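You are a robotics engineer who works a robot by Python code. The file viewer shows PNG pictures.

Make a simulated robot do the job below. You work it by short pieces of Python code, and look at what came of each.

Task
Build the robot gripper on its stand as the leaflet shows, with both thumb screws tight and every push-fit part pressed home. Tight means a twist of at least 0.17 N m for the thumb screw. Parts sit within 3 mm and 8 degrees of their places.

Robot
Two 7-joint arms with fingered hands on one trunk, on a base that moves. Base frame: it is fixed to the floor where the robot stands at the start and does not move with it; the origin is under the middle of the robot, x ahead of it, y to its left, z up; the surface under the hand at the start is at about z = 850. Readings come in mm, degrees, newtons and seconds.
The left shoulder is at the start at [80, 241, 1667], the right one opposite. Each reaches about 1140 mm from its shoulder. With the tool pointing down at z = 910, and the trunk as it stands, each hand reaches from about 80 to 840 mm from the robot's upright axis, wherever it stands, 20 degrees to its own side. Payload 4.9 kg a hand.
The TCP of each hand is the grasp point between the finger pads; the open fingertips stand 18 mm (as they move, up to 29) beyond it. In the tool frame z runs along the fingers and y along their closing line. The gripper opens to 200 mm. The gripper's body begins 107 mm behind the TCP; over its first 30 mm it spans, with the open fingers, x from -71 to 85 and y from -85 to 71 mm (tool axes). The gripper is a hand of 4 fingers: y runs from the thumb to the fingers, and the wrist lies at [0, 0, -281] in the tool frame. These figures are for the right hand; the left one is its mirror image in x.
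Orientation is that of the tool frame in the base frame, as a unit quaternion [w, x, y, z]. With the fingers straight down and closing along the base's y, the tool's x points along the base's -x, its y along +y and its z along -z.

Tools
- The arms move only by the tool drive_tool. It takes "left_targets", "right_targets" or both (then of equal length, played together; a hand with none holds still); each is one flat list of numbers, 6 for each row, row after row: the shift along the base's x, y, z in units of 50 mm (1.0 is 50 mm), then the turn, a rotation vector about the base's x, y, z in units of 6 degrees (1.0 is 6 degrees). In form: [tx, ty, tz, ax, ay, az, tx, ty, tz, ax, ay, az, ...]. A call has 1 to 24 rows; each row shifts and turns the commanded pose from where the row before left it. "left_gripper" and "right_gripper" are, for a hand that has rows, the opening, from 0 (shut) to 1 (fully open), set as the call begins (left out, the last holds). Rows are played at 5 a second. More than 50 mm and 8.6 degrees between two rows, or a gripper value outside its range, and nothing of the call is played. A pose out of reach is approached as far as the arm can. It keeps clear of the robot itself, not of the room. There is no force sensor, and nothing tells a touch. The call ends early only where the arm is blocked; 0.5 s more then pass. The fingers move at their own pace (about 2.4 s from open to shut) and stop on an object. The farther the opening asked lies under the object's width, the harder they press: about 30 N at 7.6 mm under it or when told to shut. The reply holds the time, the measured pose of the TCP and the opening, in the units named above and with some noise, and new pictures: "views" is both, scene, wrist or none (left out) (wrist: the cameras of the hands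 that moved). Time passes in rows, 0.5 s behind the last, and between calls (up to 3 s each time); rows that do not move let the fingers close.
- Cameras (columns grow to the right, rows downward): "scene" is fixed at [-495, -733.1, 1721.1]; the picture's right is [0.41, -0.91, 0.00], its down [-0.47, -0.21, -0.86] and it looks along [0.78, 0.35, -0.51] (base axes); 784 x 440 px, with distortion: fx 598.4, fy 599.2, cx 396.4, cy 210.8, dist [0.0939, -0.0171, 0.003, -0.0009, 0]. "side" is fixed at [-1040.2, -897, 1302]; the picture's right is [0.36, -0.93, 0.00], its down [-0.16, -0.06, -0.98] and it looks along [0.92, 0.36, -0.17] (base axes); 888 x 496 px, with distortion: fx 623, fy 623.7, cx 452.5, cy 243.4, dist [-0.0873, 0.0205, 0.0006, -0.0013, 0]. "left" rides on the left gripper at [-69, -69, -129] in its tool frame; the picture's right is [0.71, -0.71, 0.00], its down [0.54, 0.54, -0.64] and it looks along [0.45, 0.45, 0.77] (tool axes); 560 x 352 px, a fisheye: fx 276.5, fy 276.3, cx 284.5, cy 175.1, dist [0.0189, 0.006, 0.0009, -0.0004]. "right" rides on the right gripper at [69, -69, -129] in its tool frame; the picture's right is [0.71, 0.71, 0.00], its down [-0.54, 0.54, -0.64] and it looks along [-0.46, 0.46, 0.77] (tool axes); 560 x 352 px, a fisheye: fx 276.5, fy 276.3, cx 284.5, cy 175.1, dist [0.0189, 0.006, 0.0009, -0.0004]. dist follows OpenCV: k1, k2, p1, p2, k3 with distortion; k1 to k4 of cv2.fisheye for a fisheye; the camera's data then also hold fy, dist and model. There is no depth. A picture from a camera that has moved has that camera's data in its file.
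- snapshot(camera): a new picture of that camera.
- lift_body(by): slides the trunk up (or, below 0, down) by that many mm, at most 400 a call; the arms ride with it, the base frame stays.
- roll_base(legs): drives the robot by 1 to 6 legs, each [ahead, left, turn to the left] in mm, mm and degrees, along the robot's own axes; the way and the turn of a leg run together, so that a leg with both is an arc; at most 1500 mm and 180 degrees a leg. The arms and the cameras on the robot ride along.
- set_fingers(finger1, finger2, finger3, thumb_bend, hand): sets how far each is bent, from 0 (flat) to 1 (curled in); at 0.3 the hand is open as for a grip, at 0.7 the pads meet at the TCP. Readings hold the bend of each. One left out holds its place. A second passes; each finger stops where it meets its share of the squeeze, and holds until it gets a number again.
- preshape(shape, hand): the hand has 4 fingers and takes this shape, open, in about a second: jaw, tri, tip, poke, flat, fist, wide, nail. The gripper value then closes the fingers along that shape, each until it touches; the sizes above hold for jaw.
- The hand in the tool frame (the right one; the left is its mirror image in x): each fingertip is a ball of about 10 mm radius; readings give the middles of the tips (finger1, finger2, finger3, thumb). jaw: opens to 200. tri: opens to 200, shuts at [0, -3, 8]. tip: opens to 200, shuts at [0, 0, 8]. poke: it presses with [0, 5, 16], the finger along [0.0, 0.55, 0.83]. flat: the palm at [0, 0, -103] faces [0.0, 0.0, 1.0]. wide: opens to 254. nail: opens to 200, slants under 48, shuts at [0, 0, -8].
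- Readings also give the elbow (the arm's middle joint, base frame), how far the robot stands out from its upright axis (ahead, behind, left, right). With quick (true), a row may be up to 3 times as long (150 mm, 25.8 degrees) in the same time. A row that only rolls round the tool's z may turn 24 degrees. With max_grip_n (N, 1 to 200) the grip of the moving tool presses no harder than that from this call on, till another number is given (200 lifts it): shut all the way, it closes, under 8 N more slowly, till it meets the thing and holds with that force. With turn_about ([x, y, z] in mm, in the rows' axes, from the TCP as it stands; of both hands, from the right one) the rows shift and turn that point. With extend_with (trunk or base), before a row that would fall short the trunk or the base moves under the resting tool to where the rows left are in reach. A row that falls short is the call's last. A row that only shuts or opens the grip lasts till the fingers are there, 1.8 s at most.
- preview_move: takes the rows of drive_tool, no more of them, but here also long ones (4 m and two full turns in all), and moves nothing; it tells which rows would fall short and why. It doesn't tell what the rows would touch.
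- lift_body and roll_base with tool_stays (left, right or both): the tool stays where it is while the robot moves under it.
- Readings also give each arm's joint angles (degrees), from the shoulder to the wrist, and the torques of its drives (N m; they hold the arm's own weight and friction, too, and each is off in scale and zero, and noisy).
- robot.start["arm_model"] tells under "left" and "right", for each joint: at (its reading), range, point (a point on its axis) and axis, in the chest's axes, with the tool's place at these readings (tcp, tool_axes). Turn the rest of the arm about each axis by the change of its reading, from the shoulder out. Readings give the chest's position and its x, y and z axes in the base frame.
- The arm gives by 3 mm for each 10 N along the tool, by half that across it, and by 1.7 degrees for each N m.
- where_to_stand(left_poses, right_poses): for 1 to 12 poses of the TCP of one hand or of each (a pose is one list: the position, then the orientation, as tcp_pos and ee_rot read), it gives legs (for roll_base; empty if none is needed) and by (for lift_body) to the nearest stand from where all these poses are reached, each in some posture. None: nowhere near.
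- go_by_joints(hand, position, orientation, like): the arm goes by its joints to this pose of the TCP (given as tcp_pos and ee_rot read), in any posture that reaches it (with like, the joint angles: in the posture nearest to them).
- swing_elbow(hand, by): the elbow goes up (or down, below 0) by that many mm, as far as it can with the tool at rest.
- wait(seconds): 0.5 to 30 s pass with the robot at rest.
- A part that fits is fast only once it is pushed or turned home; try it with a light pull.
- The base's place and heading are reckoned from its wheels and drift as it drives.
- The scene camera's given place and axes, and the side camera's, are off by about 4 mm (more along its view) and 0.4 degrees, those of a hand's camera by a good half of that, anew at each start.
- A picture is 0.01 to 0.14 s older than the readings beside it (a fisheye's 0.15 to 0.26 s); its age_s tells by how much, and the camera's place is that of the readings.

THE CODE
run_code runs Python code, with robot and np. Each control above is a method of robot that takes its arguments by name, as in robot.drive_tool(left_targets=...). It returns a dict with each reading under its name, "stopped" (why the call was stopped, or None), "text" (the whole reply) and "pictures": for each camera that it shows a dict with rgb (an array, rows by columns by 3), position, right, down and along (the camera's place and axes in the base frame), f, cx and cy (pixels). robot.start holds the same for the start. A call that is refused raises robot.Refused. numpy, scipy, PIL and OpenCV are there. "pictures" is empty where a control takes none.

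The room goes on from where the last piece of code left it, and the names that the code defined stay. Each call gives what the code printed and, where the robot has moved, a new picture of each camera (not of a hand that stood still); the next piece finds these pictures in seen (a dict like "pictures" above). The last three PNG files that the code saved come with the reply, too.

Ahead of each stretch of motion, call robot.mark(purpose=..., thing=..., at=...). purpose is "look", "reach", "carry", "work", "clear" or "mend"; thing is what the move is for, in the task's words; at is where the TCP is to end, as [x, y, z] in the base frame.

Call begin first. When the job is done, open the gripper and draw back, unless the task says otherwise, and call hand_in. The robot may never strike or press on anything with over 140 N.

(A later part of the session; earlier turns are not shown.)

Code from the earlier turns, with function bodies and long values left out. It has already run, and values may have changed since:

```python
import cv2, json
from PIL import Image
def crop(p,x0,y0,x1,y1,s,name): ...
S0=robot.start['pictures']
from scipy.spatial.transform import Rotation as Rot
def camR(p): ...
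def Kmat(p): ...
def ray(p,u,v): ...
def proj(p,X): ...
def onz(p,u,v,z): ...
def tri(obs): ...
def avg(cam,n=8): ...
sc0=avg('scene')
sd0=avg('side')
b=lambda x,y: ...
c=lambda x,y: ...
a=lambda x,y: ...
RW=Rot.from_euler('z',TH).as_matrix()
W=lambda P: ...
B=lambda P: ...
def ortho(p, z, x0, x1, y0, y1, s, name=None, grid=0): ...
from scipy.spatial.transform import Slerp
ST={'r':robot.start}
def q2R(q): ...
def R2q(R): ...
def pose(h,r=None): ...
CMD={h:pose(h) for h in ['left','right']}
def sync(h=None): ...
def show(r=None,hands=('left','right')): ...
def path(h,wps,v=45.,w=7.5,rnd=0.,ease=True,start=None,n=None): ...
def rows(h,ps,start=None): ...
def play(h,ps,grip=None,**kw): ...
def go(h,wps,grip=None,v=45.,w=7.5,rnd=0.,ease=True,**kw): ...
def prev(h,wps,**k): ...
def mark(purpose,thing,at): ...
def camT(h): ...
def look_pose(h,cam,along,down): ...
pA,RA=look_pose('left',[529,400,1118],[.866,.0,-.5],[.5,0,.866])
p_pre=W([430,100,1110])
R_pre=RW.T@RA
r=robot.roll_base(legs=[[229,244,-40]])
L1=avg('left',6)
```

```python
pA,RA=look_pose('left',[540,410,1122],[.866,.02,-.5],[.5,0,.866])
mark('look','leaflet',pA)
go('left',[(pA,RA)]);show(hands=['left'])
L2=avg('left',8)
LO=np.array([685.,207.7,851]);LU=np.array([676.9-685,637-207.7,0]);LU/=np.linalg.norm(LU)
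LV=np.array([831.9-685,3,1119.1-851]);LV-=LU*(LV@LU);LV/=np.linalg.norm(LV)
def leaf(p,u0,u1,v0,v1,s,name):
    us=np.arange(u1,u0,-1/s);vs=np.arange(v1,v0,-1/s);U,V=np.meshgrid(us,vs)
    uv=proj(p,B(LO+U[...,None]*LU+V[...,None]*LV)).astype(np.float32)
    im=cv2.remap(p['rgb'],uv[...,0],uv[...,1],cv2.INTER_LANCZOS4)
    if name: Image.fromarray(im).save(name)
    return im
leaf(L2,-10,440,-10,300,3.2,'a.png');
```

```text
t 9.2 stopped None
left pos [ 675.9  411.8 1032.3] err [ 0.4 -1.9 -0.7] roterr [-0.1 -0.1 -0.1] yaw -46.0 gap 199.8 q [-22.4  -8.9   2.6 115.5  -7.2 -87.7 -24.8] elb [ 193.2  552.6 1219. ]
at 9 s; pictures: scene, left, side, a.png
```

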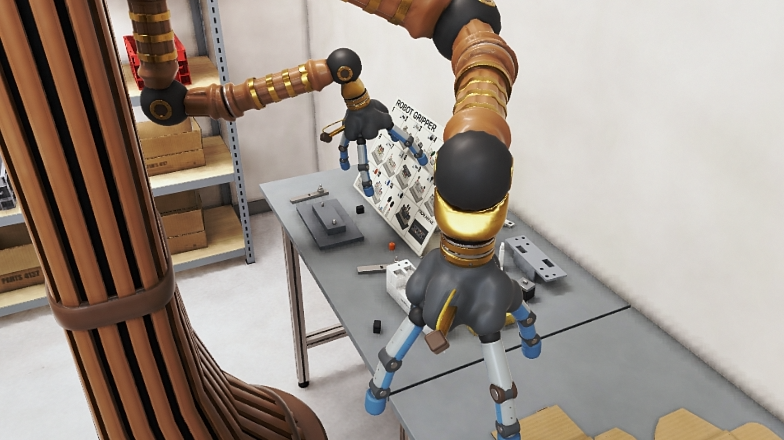

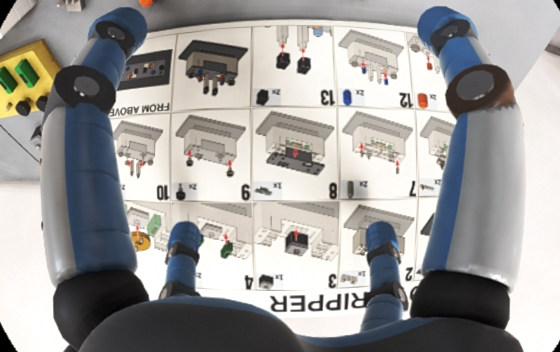

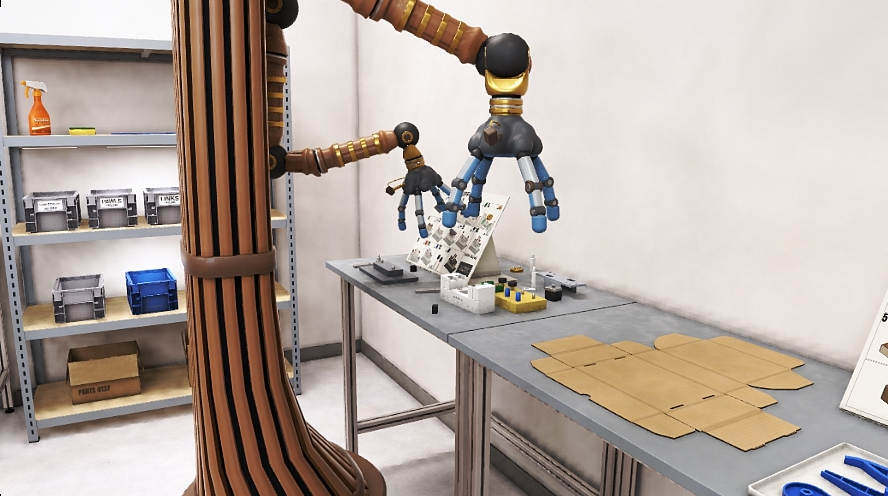

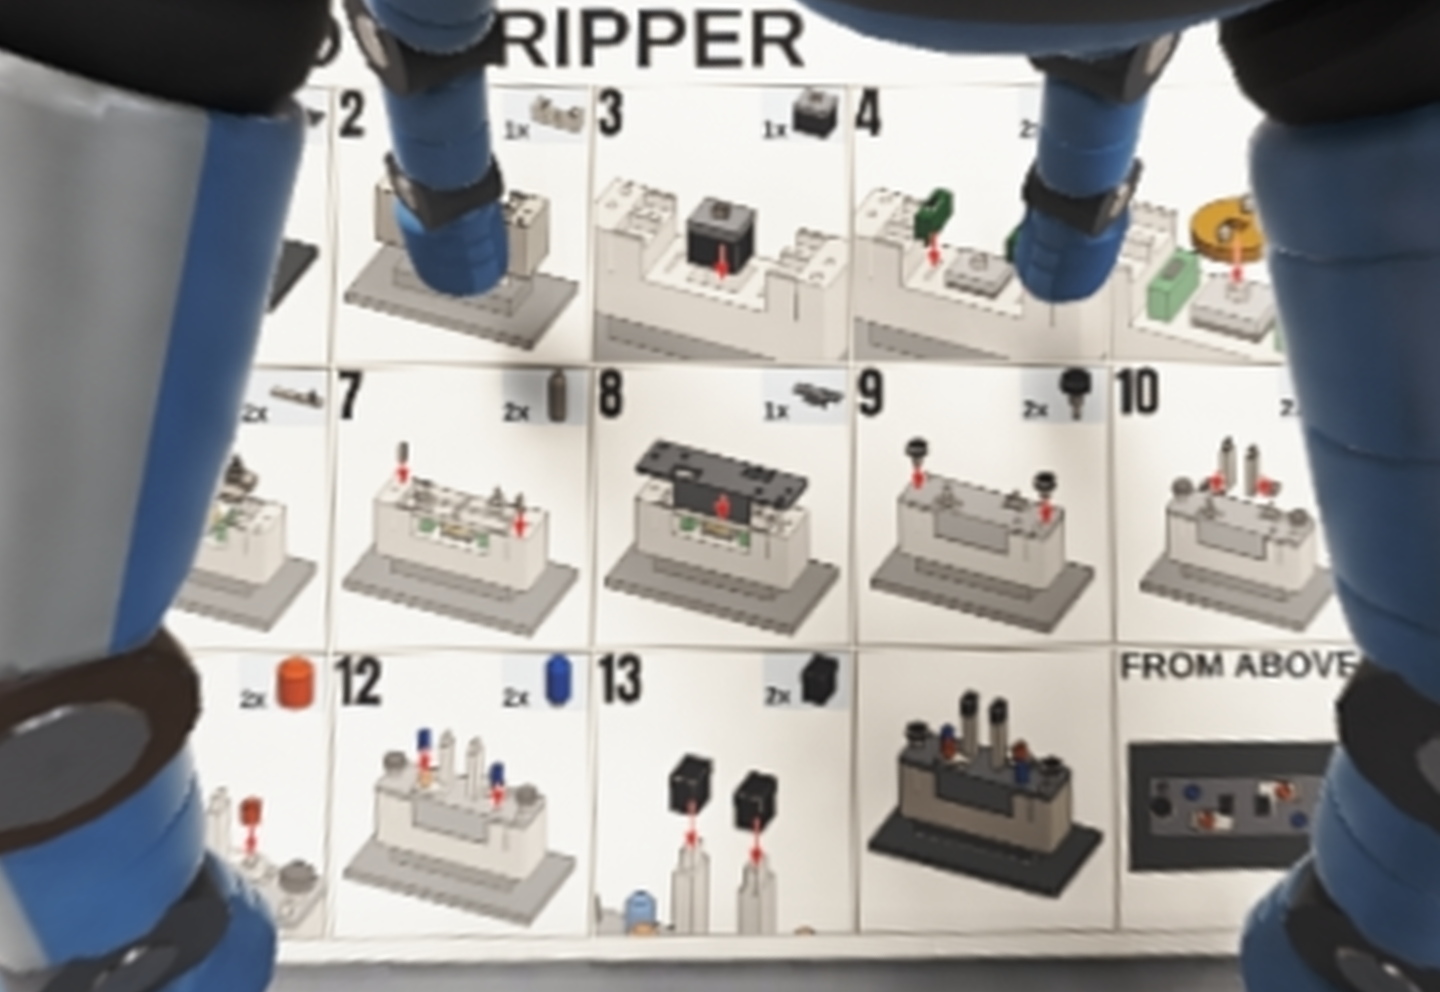

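```python
LN=np.cross(LU,LV);LN*=-np.sign(LN[0]);print(LN)
def leafpose(u,v,d=168):
    al=-LN*0.766+LV*0.643
    return look_pose('left',LO+u*LU+v*LV+d*LN,al,LV*0.766+LN*0.643)
LP={}
for k,(u,v) in enumerate([(55,25),(70,150),(360,70)]):
    p,R=leafpose(u,v);mark('look','leaflet',p)
    if k==0: go('left',[((CMD['left'][0]+p)/2+LN*15,Slerp([0,1],Rot.from_matrix([CMD['left'][1],R]))(.6).as_matrix()),(p,R)],rnd=1.)
    else: go('left',[(p,R)])
    LP[k]=avg('left',8)
show(hands=['left'])
leaf(LP[0],-5,135,0,185,6,'a.png');leaf(LP[1],-5,185,160,275,7,'b.png');leaf(LP[2],250,440,50,275,5,'c.png');
```

```text
[-0.9 -0.   0.5]
t 14.6 stopped None
left pos [ 723.2  568.1 1013.9] err [-1.8 -0.9 -1.8] roterr [-0.1  0.  -0. ] yaw -63.3 gap 199.8 q [-30.3 -27.4  20.1 107.2 -19.1 -22.9 -12.5] elb [  77.6  636.9 1250.6]
at 15 s; pictures: scene, left, side, a.png, b.png, c.png
```

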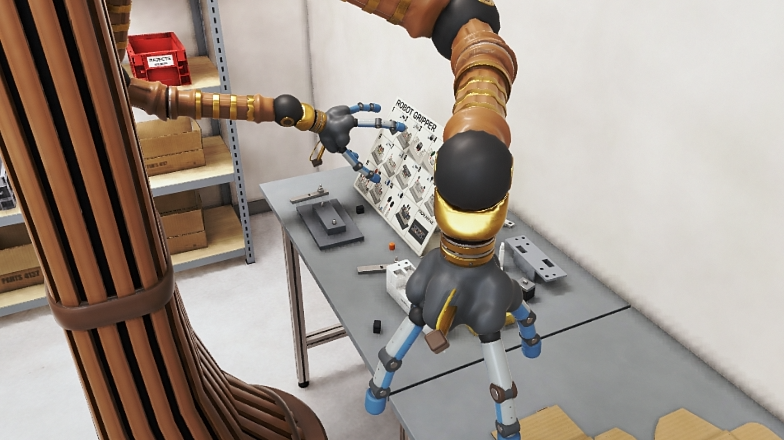

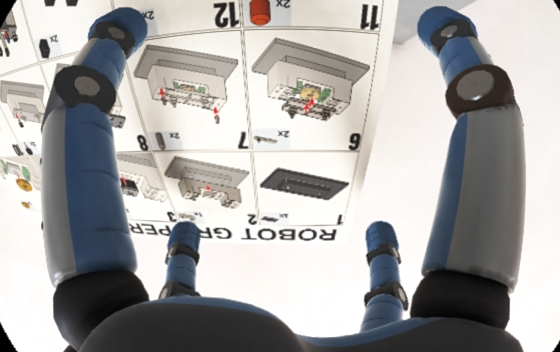

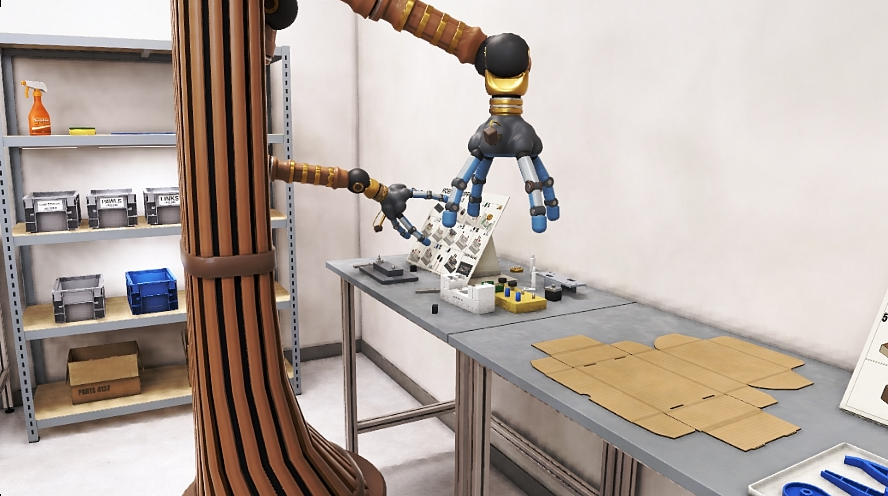

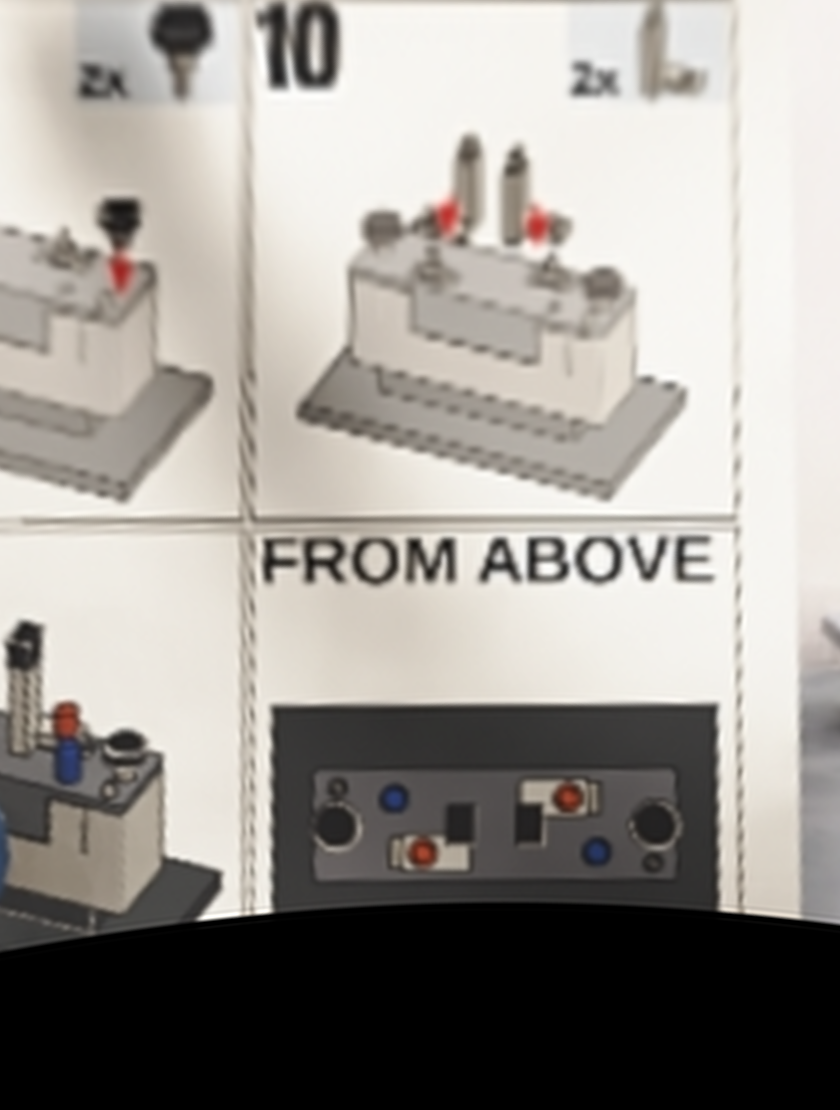

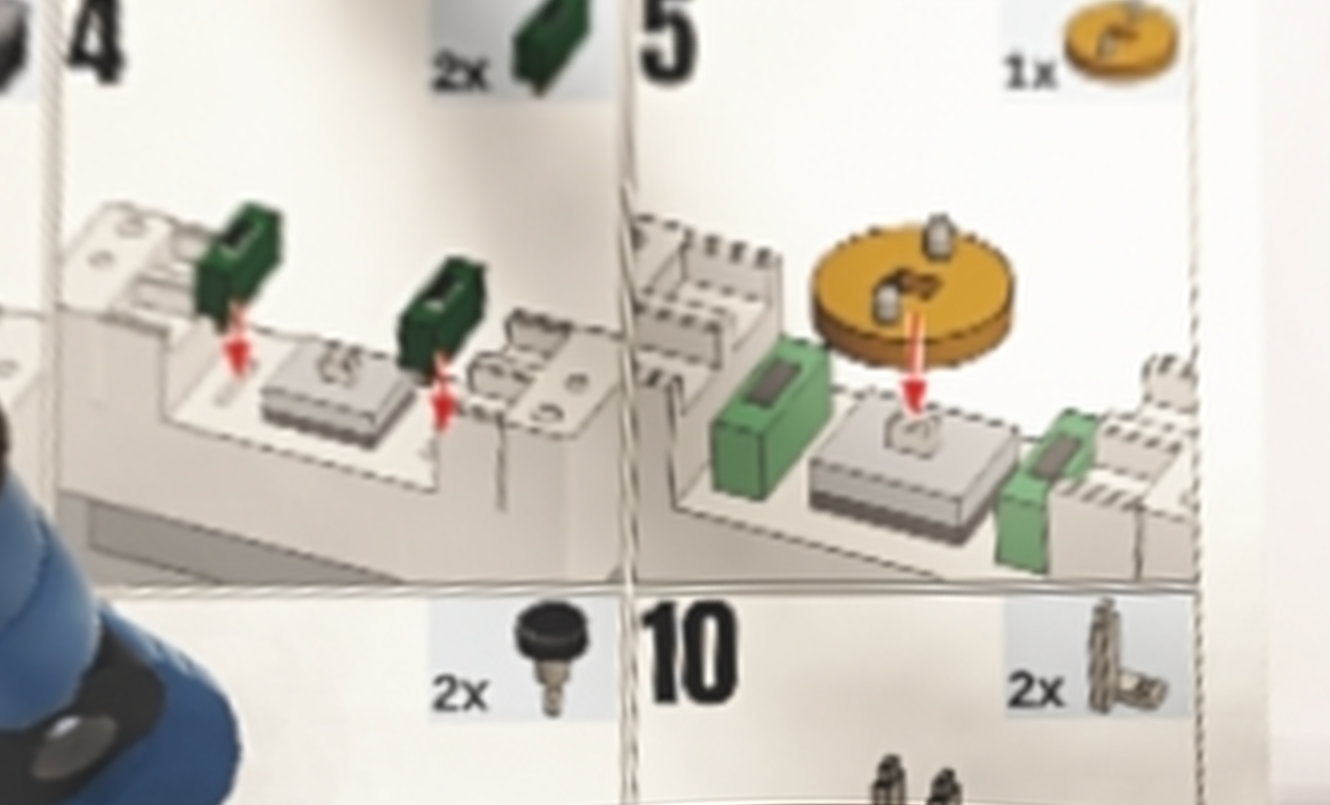

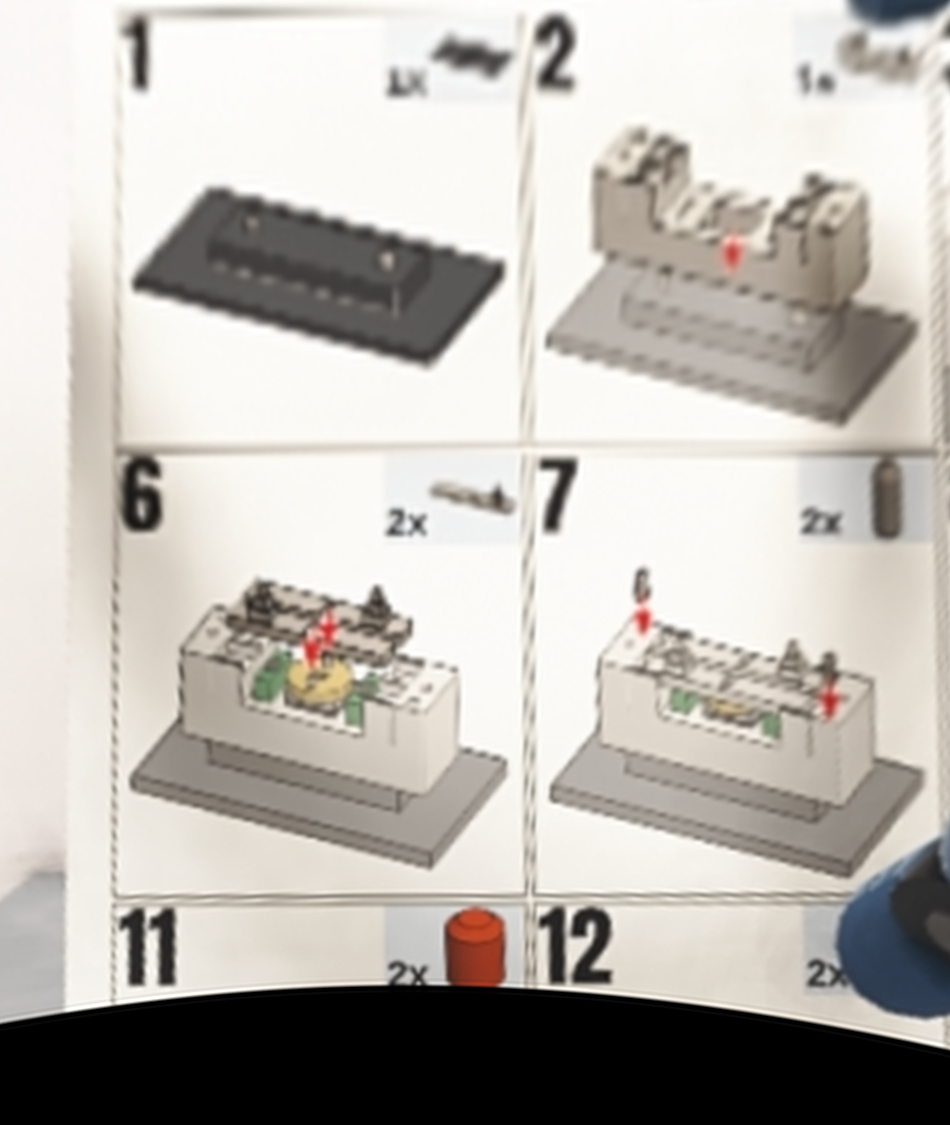

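```python
import pickle
pickle.dump(dict(L1=L1,L2=L2,LP=LP,sc0=sc0,sd0=sd0),open('leaf.pkl','wb'))
def cropg(p,x0,y0,x1,y1,s,name=None,step=10,gain=1.):
    im=p['rgb'] if isinstance(p,dict) else p
    M=np.array([[s,0,-x0*s],[0,s,-y0*s]],float)
    c=cv2.warpAffine(im,M,(int((x1-x0)*s),int((y1-y0)*s)),flags=cv2.INTER_CUBIC)
    if gain!=1: c=(255*(c/255.)**(1/gain)).astype(np.uint8)
    if step:
        for x in range(int(np.ceil(x0/step)*step),int(x1),step):
            cv2.line(c,(int((x-x0)*s),0),(int((x-x0)*s),6),(255,0,0),1);cv2.putText(c,str(x),(int((x-x0)*s)-10,18),0,.38,(255,0,0),1)
        for y in range(int(np.ceil(y0/step)*step),int(y1),step):
            cv2.line(c,(0,int((y-y0)*s)),(6,int((y-y0)*s)),(255,0,0),1);cv2.putText(c,str(y),(8,int((y-y0)*s)+4),0,.38,(255,0,0),1)
    if name: Image.fromarray(c).save(name)
    return c
im=cropg(sc0,490,120,710,360,4)
t,R=np.array(robot.start['right_tcp_pos']),q2R(robot.start['right_ee_rot'])
for d in [(0,1),(0,-1),(1,0),(-1,0)]:
    for r_,z_ in [(110,8),(108,-22),(88,-62),(50,-115)]:
        uv=(proj(sc0,t+R@np.array([d[0]*r_,d[1]*r_,z_]))-[490,120])*4;cv2.circle(im,tuple(int(x) for x in uv),4,(255,0,0),-1)
Image.fromarray(im).save('a.png')
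im=cropg(sd0,520,40,680,230,5)
for d in [(0,1),(0,-1),(1,0),(-1,0)]:
    for r_,z_ in [(110,8),(108,-22),(88,-62),(50,-115)]:
        uv=(proj(sd0,t+R@np.array([d[0]*r_,d[1]*r_,z_]))-[520,40])*5;cv2.circle(im,tuple(int(x) for x in uv),4,(255,0,0),-1)
Image.fromarray(im).save('b.png')
```

```text
at 15 s; pictures: a.png, b.png
```

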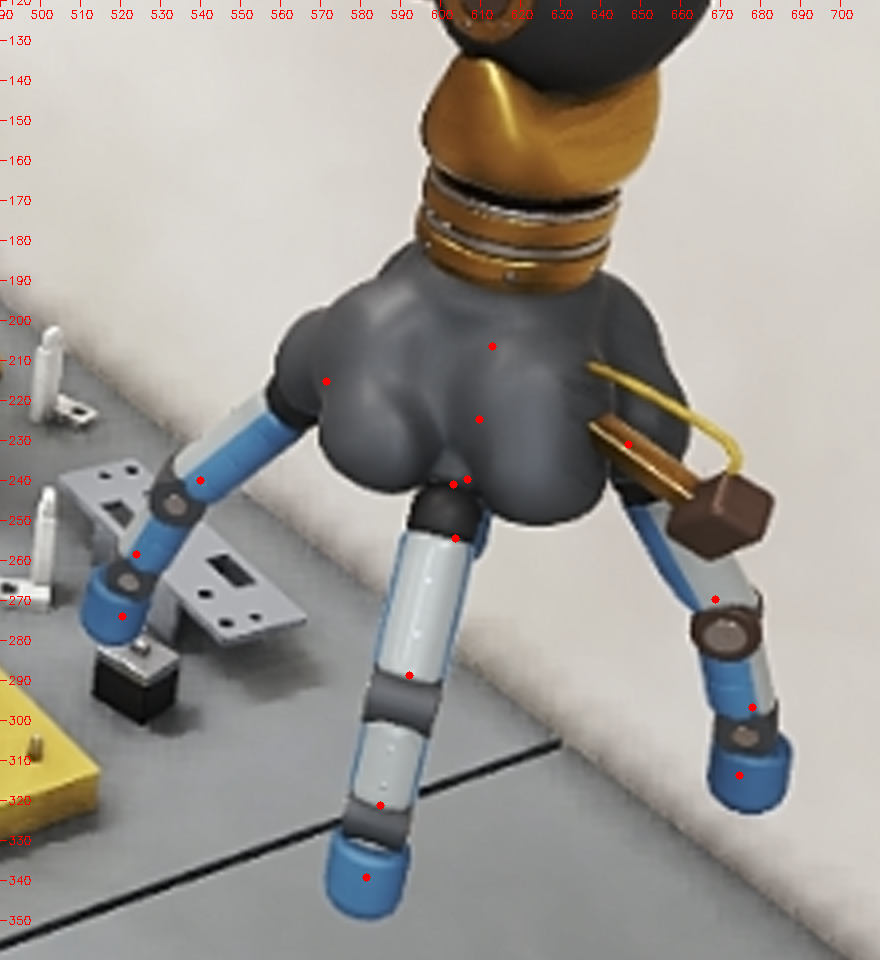

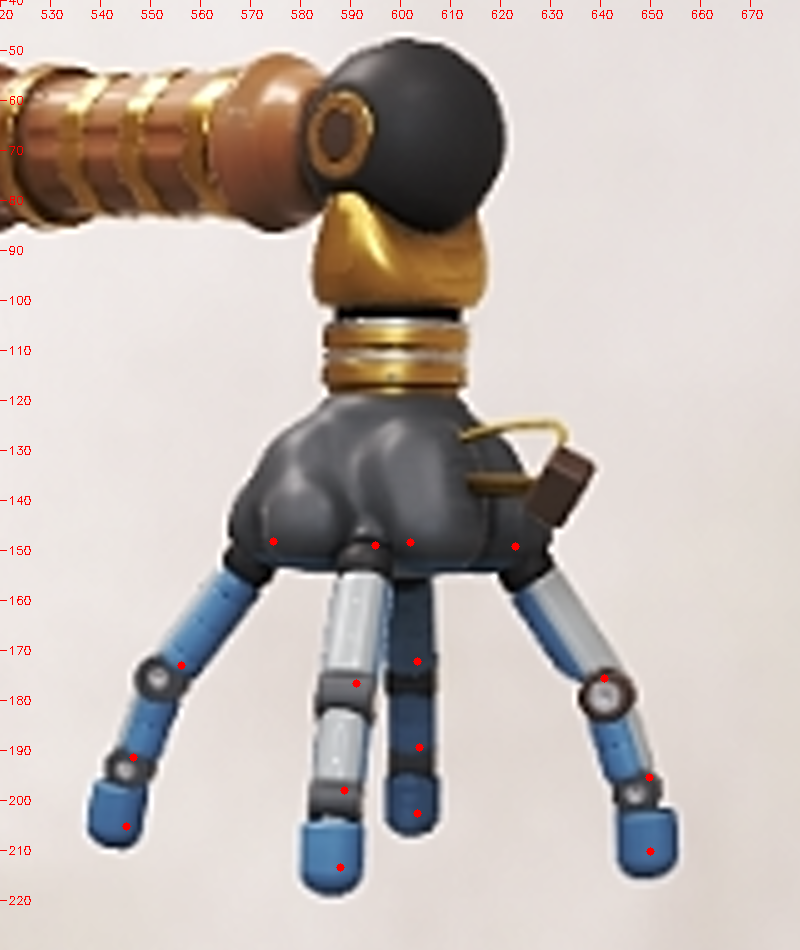

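```python
def Rdown(yaw):
    c_,s_=np.cos(np.radians(yaw)),np.sin(np.radians(yaw));y=np.array([c_,s_,0]);z=np.array([0,0,-1.]);return np.array([np.cross(y,z),y,z]).T
def play2(pl,pr,gl=None,gr=None,**kw):
    n=max(len(pl),len(pr));pl=pl+[pl[-1]]*(n-len(pl));pr=pr+[pr[-1]]*(n-len(pr))
    for i in range(0,n,24):
        a={'left_targets':rows('left',pl[i:i+24]),'right_targets':rows('right',pr[i:i+24])}
        if i==0 and gl is not None:a['left_gripper']=float(gl)
        if i==0 and gr is not None:a['right_gripper']=float(gr)
        r=robot.drive_tool(**a,**kw);ST['r']=r;CMD['left']=pl[i:i+24][-1];CMD['right']=pr[i:i+24][-1]
        if r['stopped']:
            print('STOPPED',r['stopped']);sync();raise RuntimeError(r['text'])
    return r
def aim(h,cam,tgt,off=20,up=(0,0,1)):
    # camera at cam; target seen 'off' deg above picture centre; hand lies on the 'up' side of the sight line
    d=np.array(tgt,float)-cam;d/=np.linalg.norm(d);u=np.array(up,float);u-=d*(u@d);u/=np.linalg.norm(u);o=np.radians(off)
    return look_pose(h,cam,d*np.cos(o)+u*np.sin(o),u*np.cos(o)-d*np.sin(o))
def tips(p,R,r_=110,z_=8): return np.array([p+R@np.array([a_*r_,b_*r_,z_]) for a_,b_ in [(1,0),(0,1),(-1,0),(0,-1)]])
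pm,Rm=aim('left',np.array([445.,590,1075]),[530,460,885],off=8);print(pm,Rm,tips(pm,Rm))
po,Ro=aim('left',np.array([420.,765,945]),[530,455,900],off=26);print(po,Ro,tips(po,Ro))
prev('left',[(pm,Rm),(po,Ro)])
prev('right',[([600,-120,1040],Rdown(90)),([595,10,965],Rdown(90)),([595,10,880],Rdown(90)),([530,455,980],Rdown(90))])
pl=path('left',[(pm,Rm)]);print(len(pl));print([tips(*x)[:,2].min().round() for x in pl]);print([((tips(*x)-LO)@LN).min().round() for x in pl])
```

```text
[507.  496.1 958.3] [[ 1.  -0.2  0.1]
 [-0.2 -1.  -0.1]
 [ 0.1  0.1 -1. ]] [[614.9 473.2 960.4]
 [484.7 388.1 960.3]
 [400.3 517.2 940.4]
 [530.5 602.3 940.4]]
[472.9 617.5 986.7] [[ 0.8 -0.6  0.3]
 [-0.  -0.5 -0.9]
 [ 0.7  0.7 -0.4]] [[ 558.3  609.5 1056.1]
 [ 411.7  557.4 1056.1]
 [ 392.4  611.5  911.5]
 [ 539.   663.6  911.5]]
every row is in reach
left fingertips at the last pose, as now bent (base frame): [[692.0, 214.0, 912.0], [673.0, 161.0, 1056.0], [818.0, 106.0, 1056.0], [838.0, 160.0, 911.0]]
right hand would fall short: row 22, 23, 24 (row 22: the arm would meet the other arm; short by 22.0 mm and 0.0 degrees; another posture of the arm reaches the last pose; with extend_with the robot looks for a place from which the rows are in reach)
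right fingertips at the last pose, as now bent (base frame): [[615.0, 80.0, 973.0], [768.0, 94.0, 974.0], [782.0, -60.0, 974.0], [627.0, -74.0, 973.0]]
12
[np.float64(941.0), np.float64(935.0), np.float64(931.0), np.float64(929.0), np.float64(927.0), np.float64(927.0), np.float64(928.0), np.float64(930.0), np.float64(933.0), np.float64(936.0), np.float64(939.0), np.float64(940.0)]
[np.float64(33.0), np.float64(38.0), np.float64(43.0), np.float64(48.0), np.float64(54.0), np.float64(61.0), np.float64(69.0), np.float64(77.0), np.float64(87.0), np.float64(98.0), np.float64(106.0), np.float64(110.0)]
at 15 s; pictures: scene, side
```

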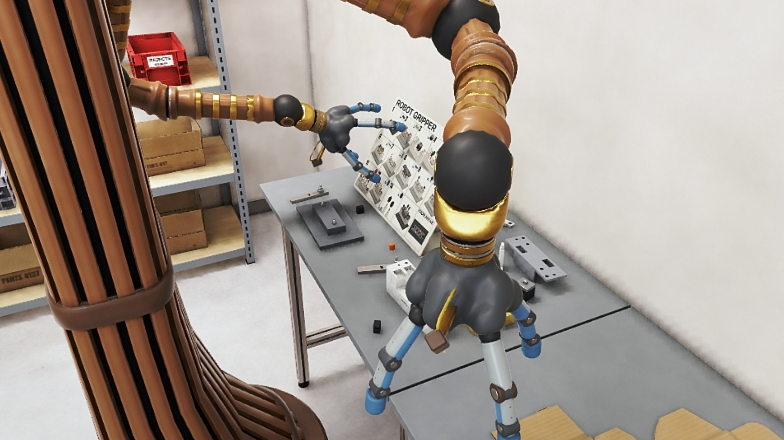

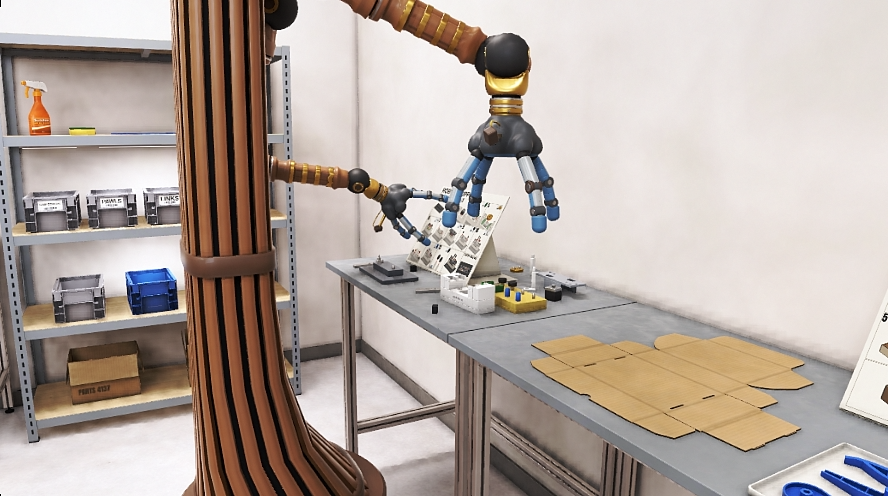

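```python
mark('reach','housing',[595,10,880])
play2(path('left',[(pm,Rm)]),path('right',[([600,-120,1040],Rdown(90))],n=12));show()
L3=avg('left',8);R1=avg('right',8)
cropg(L3,110,0,450,260,4,'a.png',20);cropg(R1,110,40,450,300,4,'b.png',20);
```

```text
t 18.0 stopped None
left pos [506.5 493.8 956.7] err [-0.5 -2.3 -1.6] roterr [-0.4  0.1  0.4] yaw -101.7 gap 199.8 q [-86.9 -46.   38.9 119.7  27.6 -74.2 -47.7] elb [ 229.   837.6 1333.3]
right pos [ 600.  -121.2 1039.8] err [-0.  -1.2 -0.2] roterr [-0.   0.1 -0.5] yaw 89.5 gap 199.9 q [-31.4  73.7 127.3 113.1 122.6  65.   -4.7] elb [ 594.8  244.4 1519. ]
at 18 s; pictures: scene, right, left, side, a.png, b.png
```

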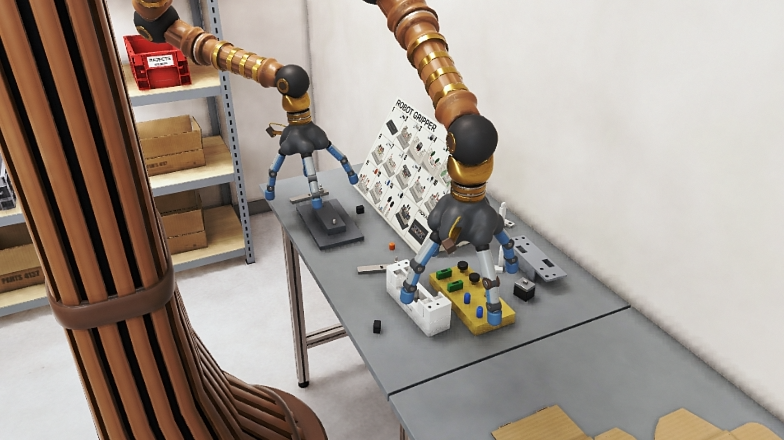

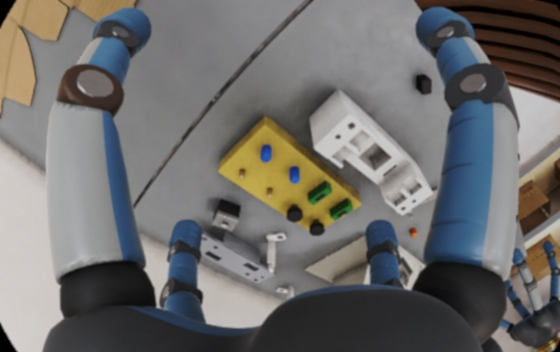

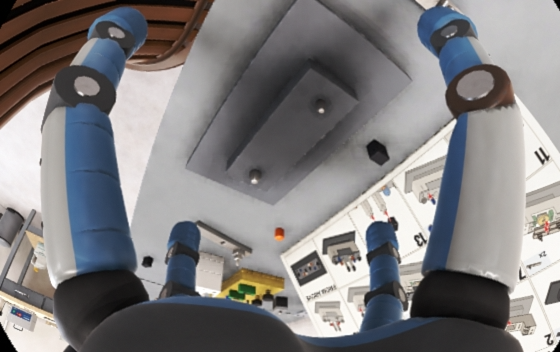

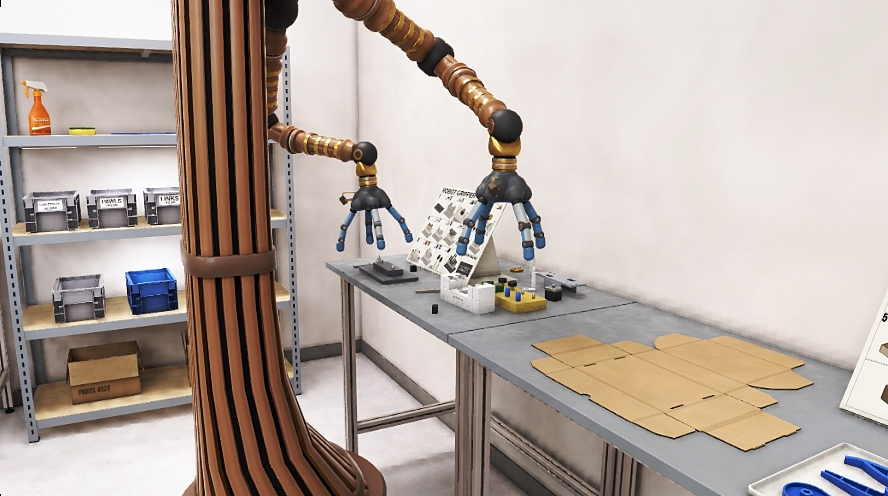

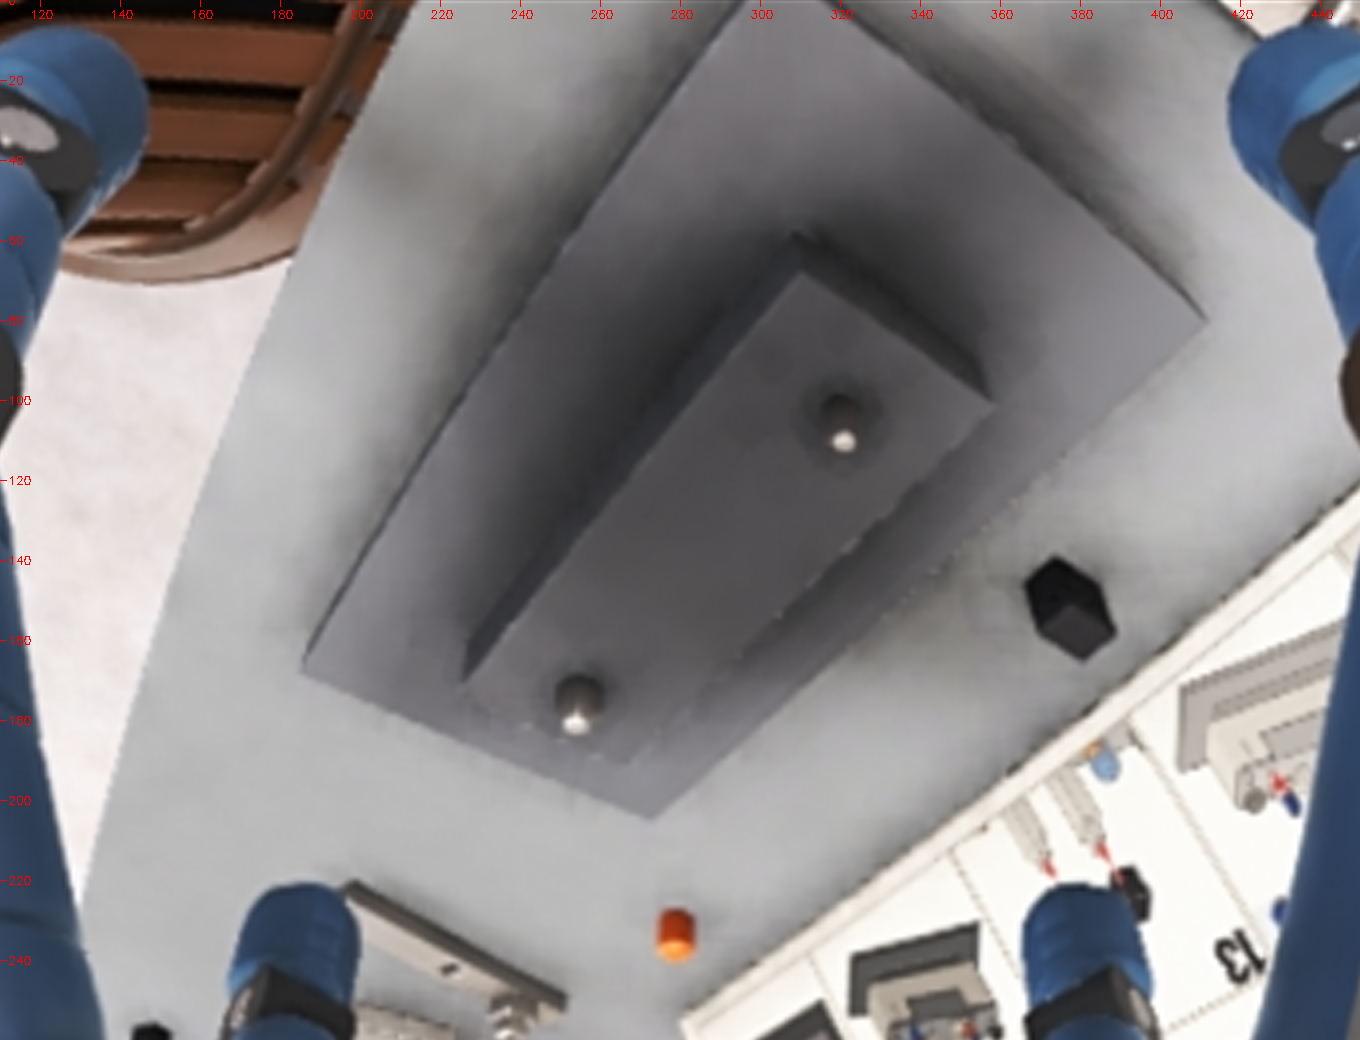

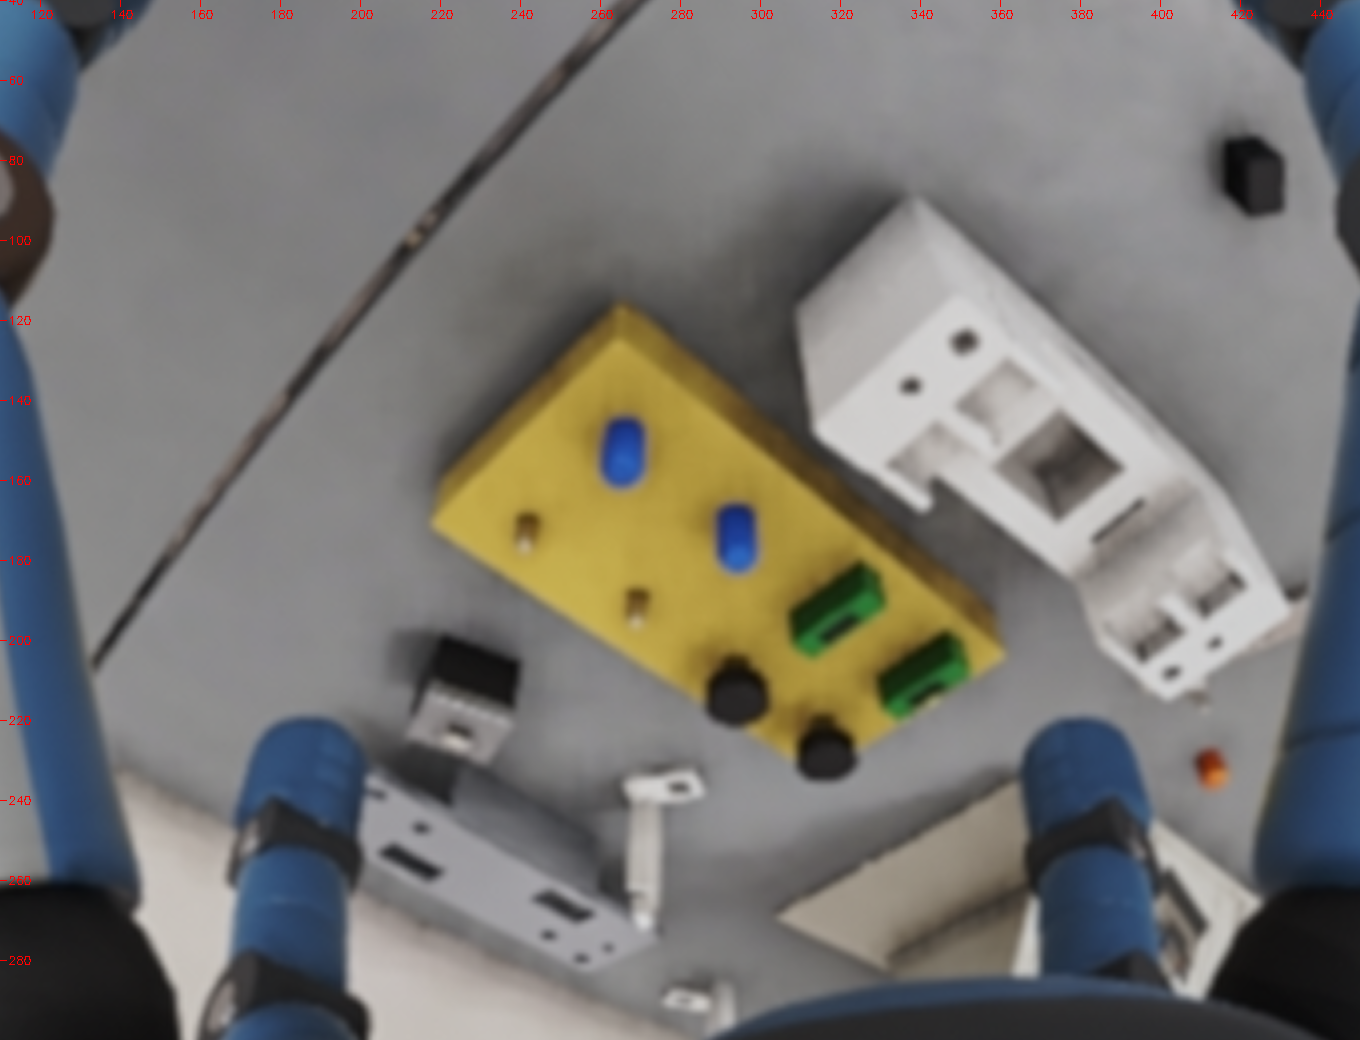

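```python
from scipy.optimize import least_squares
AM=robot.start['arm_model']
def fk(h,q,r=None,dz=0):
    r=r or ST['r'];m=AM[h];T=np.eye(4);pts=[]
    for i in range(7):
        ax=np.array(m['axis'][i]);ax/=np.linalg.norm(ax);p=np.array(m['point'][i])
        pts.append(T[:3,:3]@p+T[:3,3])
        Ri=Rot.from_rotvec(ax*np.radians(q[i]-m['at'][i])).as_matrix();Ti=np.eye(4);Ti[:3,:3]=Ri;Ti[:3,3]=p-Ri@p;T=T@Ti
    tcp=T[:3,:3]@np.array(m['tcp'])+T[:3,3];R=T[:3,:3]@np.array(m['tool_axes']).T
    C=np.array(r['chest axes']).T;c0=np.array(r['chest position'])+[0,0,dz]
    return W(C@tcp+c0),RW.T@C@R,W(np.array(pts)@C.T+c0)
for h in ['left','right']:
    p,R,pts=fk(h,ST['r'][h+'_joint angles']);print(p,pose(h)[0],np.abs(R-pose(h)[1]).max().round(3),pts[3],W(ST['r'][h+'_elbow']))
print(ST['r']['chest axes'])
def ik(h,p,R,q0,q3=None,dz=0):
    lo,hi=np.array(AM[h]['range']).T
    def f(q):
        a_,b_,_=fk(h,q,dz=dz)
        return np.r_[a_-p,np.degrees(Rot.from_matrix(b_@R.T).as_rotvec())*3,(q-q0)*1e-3,0 if q3 is None else (q[2]-q3)]
    s=least_squares(f,np.clip(q0,lo+1,hi-1),bounds=(lo,hi));return s.x,np.abs(s.fun[:6]).max()
q0=np.array(ST['r']['right_joint angles'])
for q3 in [0,-30,-60]:
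  for P,yw in [([590,-30,1040],90),([530,455,950],90),([530,455,950],0)]:
    q,e=ik('right',np.array(P),Rdown(yw),np.array([0,10,q3,100,0,-100,0.]),q3);print(q3,P,yw,q,round(e,1),fk('right',q)[2][3])
q1,e=ik('right',np.array([590,-30,1040]),Rdown(90),np.array([0,10,0,100,0,-100,0.]),-20)
for t_ in np.linspace(0,1,11):
    p,R,pts=fk('right',q0+(q1-q0)*t_);print(p,R[:,2],tips(p,R)[:,2].min().round(),pts[3])
```

```text
[502.7 495.2 958.9] [506.5 493.8 956.7] 0.003 [ 229.4  842.6 1331.1] [ 229.   837.6 1333.3]
[ 595.5 -116.6 1042.2] [ 600.  -121.2 1039.8] 0.004 [ 592.4  250.1 1517.4] [ 594.8  244.4 1519. ]
[[0.7611, -0.6487, -0.0032], [0.6487, 0.7611, -0.001], [0.0031, -0.0013, 1.0]]
0 [590, -30, 1040] 90 [  13.1   -7.2    0.   117.1    0.2 -110.  -103.5] 0.0 [ 198.9   63.8 1218.5]
0 [530, 455, 950] 90 [-51.7   6.4  -0.   89.9   0.1 -96.2 -38.7] 0.0 [ 270.4  131.3 1227.4]
0 [530, 455, 950] 0 [-51.7   6.4  -0.   89.9   0.1 -96.2  51.3] 0.0 [ 270.5  131.3 1227.4]
-30 [590, -30, 1040] 90 [  46.6   -8.5  -30.   117.2   -4.3 -109.8 -108.8] 0.0 [ 208.    96.7 1219.7]
-30 [530, 455, 950] 90 [-25.1   7.3 -30.   89.9   3.8 -96.1 -35.2] 0.0 [ 288.7  117.5 1228.1]
-30 [530, 455, 950] 0 [-25.1   7.3 -30.   89.9   3.8 -96.1  54.8] 0.0 [ 288.7  117.5 1228.2]
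-60 [590, -30, 1040] 90 [  86.2  -17.9  -60.   117.2  -16.1 -107.4 -122.8] 0.0 [ 242.5  180.  1235.1]
-60 [530, 455, 950] 90 [ -0.7  11.2 -60.   89.9   9.9 -95.4 -29.3] 0.0 [ 320.8   96.6 1232.7]
-60 [530, 455, 950] 0 [ -0.7  11.2 -60.   89.9   9.9 -95.4  60.7] 0.0 [ 320.9   96.7 1232.7]
[ 595.5 -116.6 1042.2] [ 0. -0. -1.] 1034.0 [ 592.4  250.1 1517.4]
[ 522.7 -365.7 1153.9] [-0.2 -0.5 -0.8] 1095.0 [ 594.3  191.  1467.6]
[ 479.6 -526.4 1349.4] [-0.3 -0.9 -0.3] 1265.0 [ 582.1  135.  1421.7]
[ 504.2 -579.7 1557.1] [-0.2 -1.   0.2] 1455.0 [ 557.2   85.4 1379.4]
[ 600.5 -544.7 1698.9] [ 0.1 -0.8  0.6] 1618.0 [ 521.2   45.1 1340.7]
[ 733.  -461.3 1724.7] [ 0.5 -0.6  0.6] 1649.0 [ 476.    16.3 1305.9]
[ 844.8 -366.1 1631.8] [ 0.9 -0.3  0.4] 1538.0 [ 423.9    0.6 1275.4]
[ 887.8 -277.7 1460.4] [ 1.  -0.2 -0.1] 1382.0 [ 367.5   -0.5 1250.1]
[ 844.7 -197.1 1272. ] [ 0.8 -0.1 -0.6] 1188.0 [ 309.9   13.3 1231.4]
[ 732.9 -116.7 1121.4] [ 0.4 -0.  -0.9] 1066.0 [ 254.3   42.1 1220.5]
[ 590.  -30. 1040.] [-0. -0. -1.] 1032.0 [ 204.3   84.4 1218.9]
at 18 s; pictures: none, as the robot has not moved
```

```python
P=np.array([585.,-40,1040])
q1,e=ik('right',P,Rdown(90),np.array([0,10,0,100,0,-100,0.]),-10);print(q1)
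mark('reach','housing',[595,10,880])
try:
    r=robot.go_by_joints(hand='right',position=[float(x) for x in B(P)],orientation=R2q(RW@Rdown(90)),like=[float(x) for x in q1]);ST['r']=r;sync('right');show()
except robot.Refused as ex: print('refused',ex)
```

```text
[  25.8   -7.7  -10.   117.4   -1.2 -110.  -106.8]
refused it found no way there; nothing moved
at 18 s; pictures: scene, side
```

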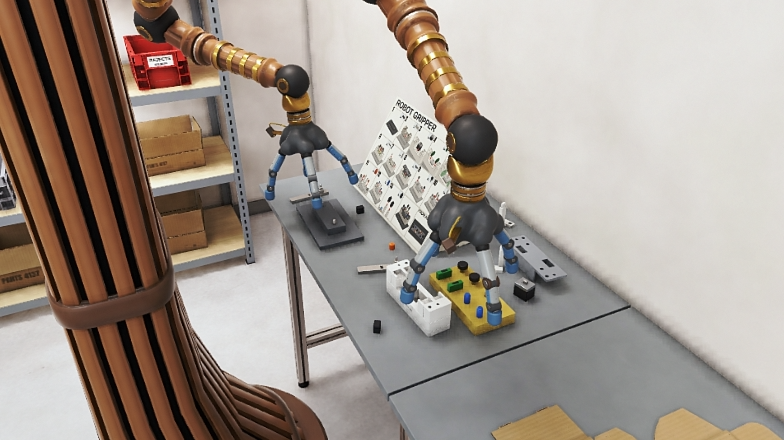

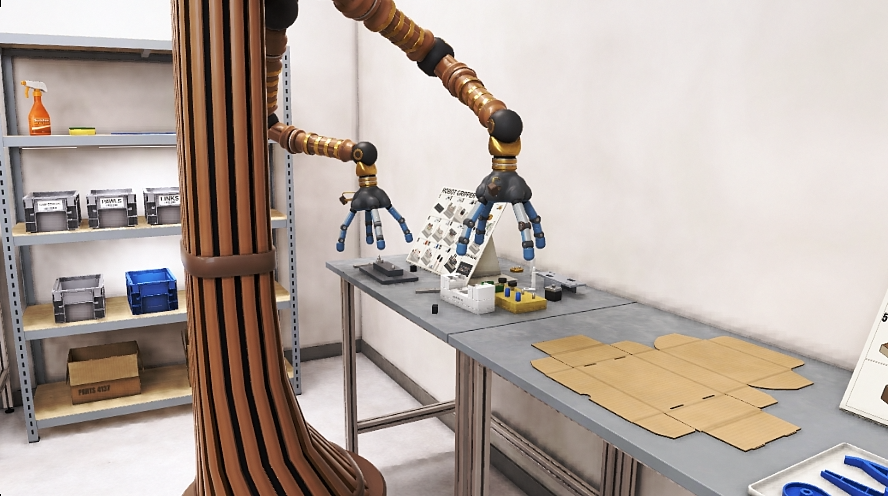

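```python
from scipy.optimize import minimize
def segd(p,a_,b_):
    d=b_-a_;t_=np.clip((p-a_)@d/max(d@d,1e-9),0,1);return np.linalg.norm(p-a_-t_*d)
def evalp(qs,verbose=False):
    cost=0
    for qa,qb in zip(qs[:-1],qs[1:]):
        F=[fk('right',qa+(qb-qa)*t_) for t_ in np.linspace(0,1,7)];A_,B_=F[0][0],F[-1][0];lowz=min(A_[2],B_[2])
        for i,(p,R,pts) in enumerate(F):
            T=tips(p,R);dv=segd(p,A_,B_)
            cost+=max(0,dv-140)*3+max(0,lowz-25-p[2])*5+max(0,1010-T[:,2].min())*5+max(0,T[:,0].max()-900)*5+max(0,T[:,1].max()-130)*3
            el=pts[3];cost+=max(0,235-np.hypot(el[0]-136,el[1]-298))*5
            if i: cost+=np.linalg.norm(p-F[i-1][0])+2*np.degrees(Rot.from_matrix(R@F[i-1][1].T).magnitude())
            if verbose: print(p,R[:,2],round(dv),T[:,2].min().round(),el)
    return cost
lo,hi=np.array(AM['right']['range']).T
best=None
for x0 in [(q0+q1)/2, np.array([0,30,60,100,60,0,-50.]), np.array([-10,60,120,90,60,0,0.]),np.array([10,-10,20,80,60,0,-100.])]:
    s=minimize(lambda x:evalp([q0,x,q1]),x0,method='Powell',bounds=list(zip(lo+8,hi-8)),options=dict(maxfev=900,xtol=.5,ftol=1e-3))
    print(s.x,round(s.fun))
    if best is None or s.fun<best.fun:best=s
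qv=best.x;evalp([q0,qv,q1],True)
```

```text
[-30.3  11.6 126.   95.   79.8 -88.1 -83.9] 1971
[-30.6  13.3 123.5  93.1  80.5 -84.  -79. ] 1968
[-20.9  15.8  92.3  84.3  54.7 -19.1 -32.4] 2227
[   5.6   38.2   96.8   69.1   64.9  -46.1 -101.9] 2071
[ 595.5 -116.6 1042.2] [ 0. -0. -1.] 0 1034.0 [ 592.4  250.1 1517.4]
[ 504.3 -281.2 1037.1] [-0.2 -0.5 -0.9] 103 988.0 [ 565.1  232.1 1446.2]
[ 462.4 -417.1 1096.8] [-0.2 -0.8 -0.5] 124 1009.0 [ 527.5  208.2 1381.8]
[ 478.6 -495.8 1173.7] [ 0.  -1.  -0.1] 140 1064.0 [ 480.7  179.1 1326.1]
[ 529.9 -507.5 1220.8] [ 0.4 -0.9  0.2] 141 1122.0 [ 426.1  145.8 1280.9]
[ 572.3 -462.1 1214. ] [ 0.8 -0.6  0.2] 94 1130.0 [ 365.4  109.3 1247.5]
[ 561.9 -383.5 1162.8] [ 1.  -0.2  0. ] 0 1057.0 [ 300.3   70.8 1226.9]
[ 561.9 -383.5 1162.8] [ 1.  -0.2  0. ] 0 1057.0 [ 300.3   70.8 1226.9]
[ 631.2 -336.9 1158.7] [ 1.   0.1 -0.2] 67 1050.0 [ 291.5   46.4 1225.4]
[ 661.5 -281.2 1131.5] [ 0.8  0.2 -0.5] 93 1034.0 [ 277.3   31.6 1223.8]
[ 660.6 -224.2 1094.7] [ 0.6  0.3 -0.7] 88 1020.0 [ 259.3   27.2 1221.9]
[ 640.1 -166.9 1061.5] [ 0.4  0.2 -0.9] 67 1012.0 [ 239.1   33.3 1219.9]
[ 611.9 -106.4 1041.4] [ 0.1  0.1 -1. ] 37 1015.0 [ 218.6   49.6 1218.4]
[ 585.  -40. 1040.] [-0. -0. -1.] 0 1032.0 [ 199.6   75.2 1218.7]
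at 18 s; pictures: none, as the robot has not moved
```

```python
print('other leaflet',W(onz(sd0,842,408,850)))
pv,Rv,_=fk('right',qv)
def goj(h,p,R,like):
    r=robot.go_by_joints(hand=h,position=[float(x) for x in B(p)],orientation=R2q(RW@R),like=[float(x) for x in like]);ST['r']=r;CMD[h]=(np.array(p,float),R);show(hands=[h])
try:
    goj('right',pv,Rv,qv);goj('right',P,Rdown(90),q1)
except robot.Refused as ex: print('refused',ex)
```

```text
other leaflet [ 822.3 -837.8  850. ]
t 24.6 stopped None
right pos [ 561.  -384.4 1163.1] err [-0.8 -0.9  0.3] roterr [ 0.2 -0.2 -0.2] yaw -104.4 gap 199.9 q [-28.8  14.7 123.7  93.8  79.4 -86.  -79. ] elb [ 310.9   67.8 1230.3]
t 31.0 stopped None
right pos [ 584.6  -40.2 1040.3] err [-0.4 -0.2  0.3] roterr [ 0.  -0.1 -0.2] yaw 89.8 gap 199.9 q [  22.3   -8.1   -7.   118.2   -0.9 -110.  -105.9] elb [ 193.5   70.  1216.4]
at 31 s; pictures: scene, right, side
```

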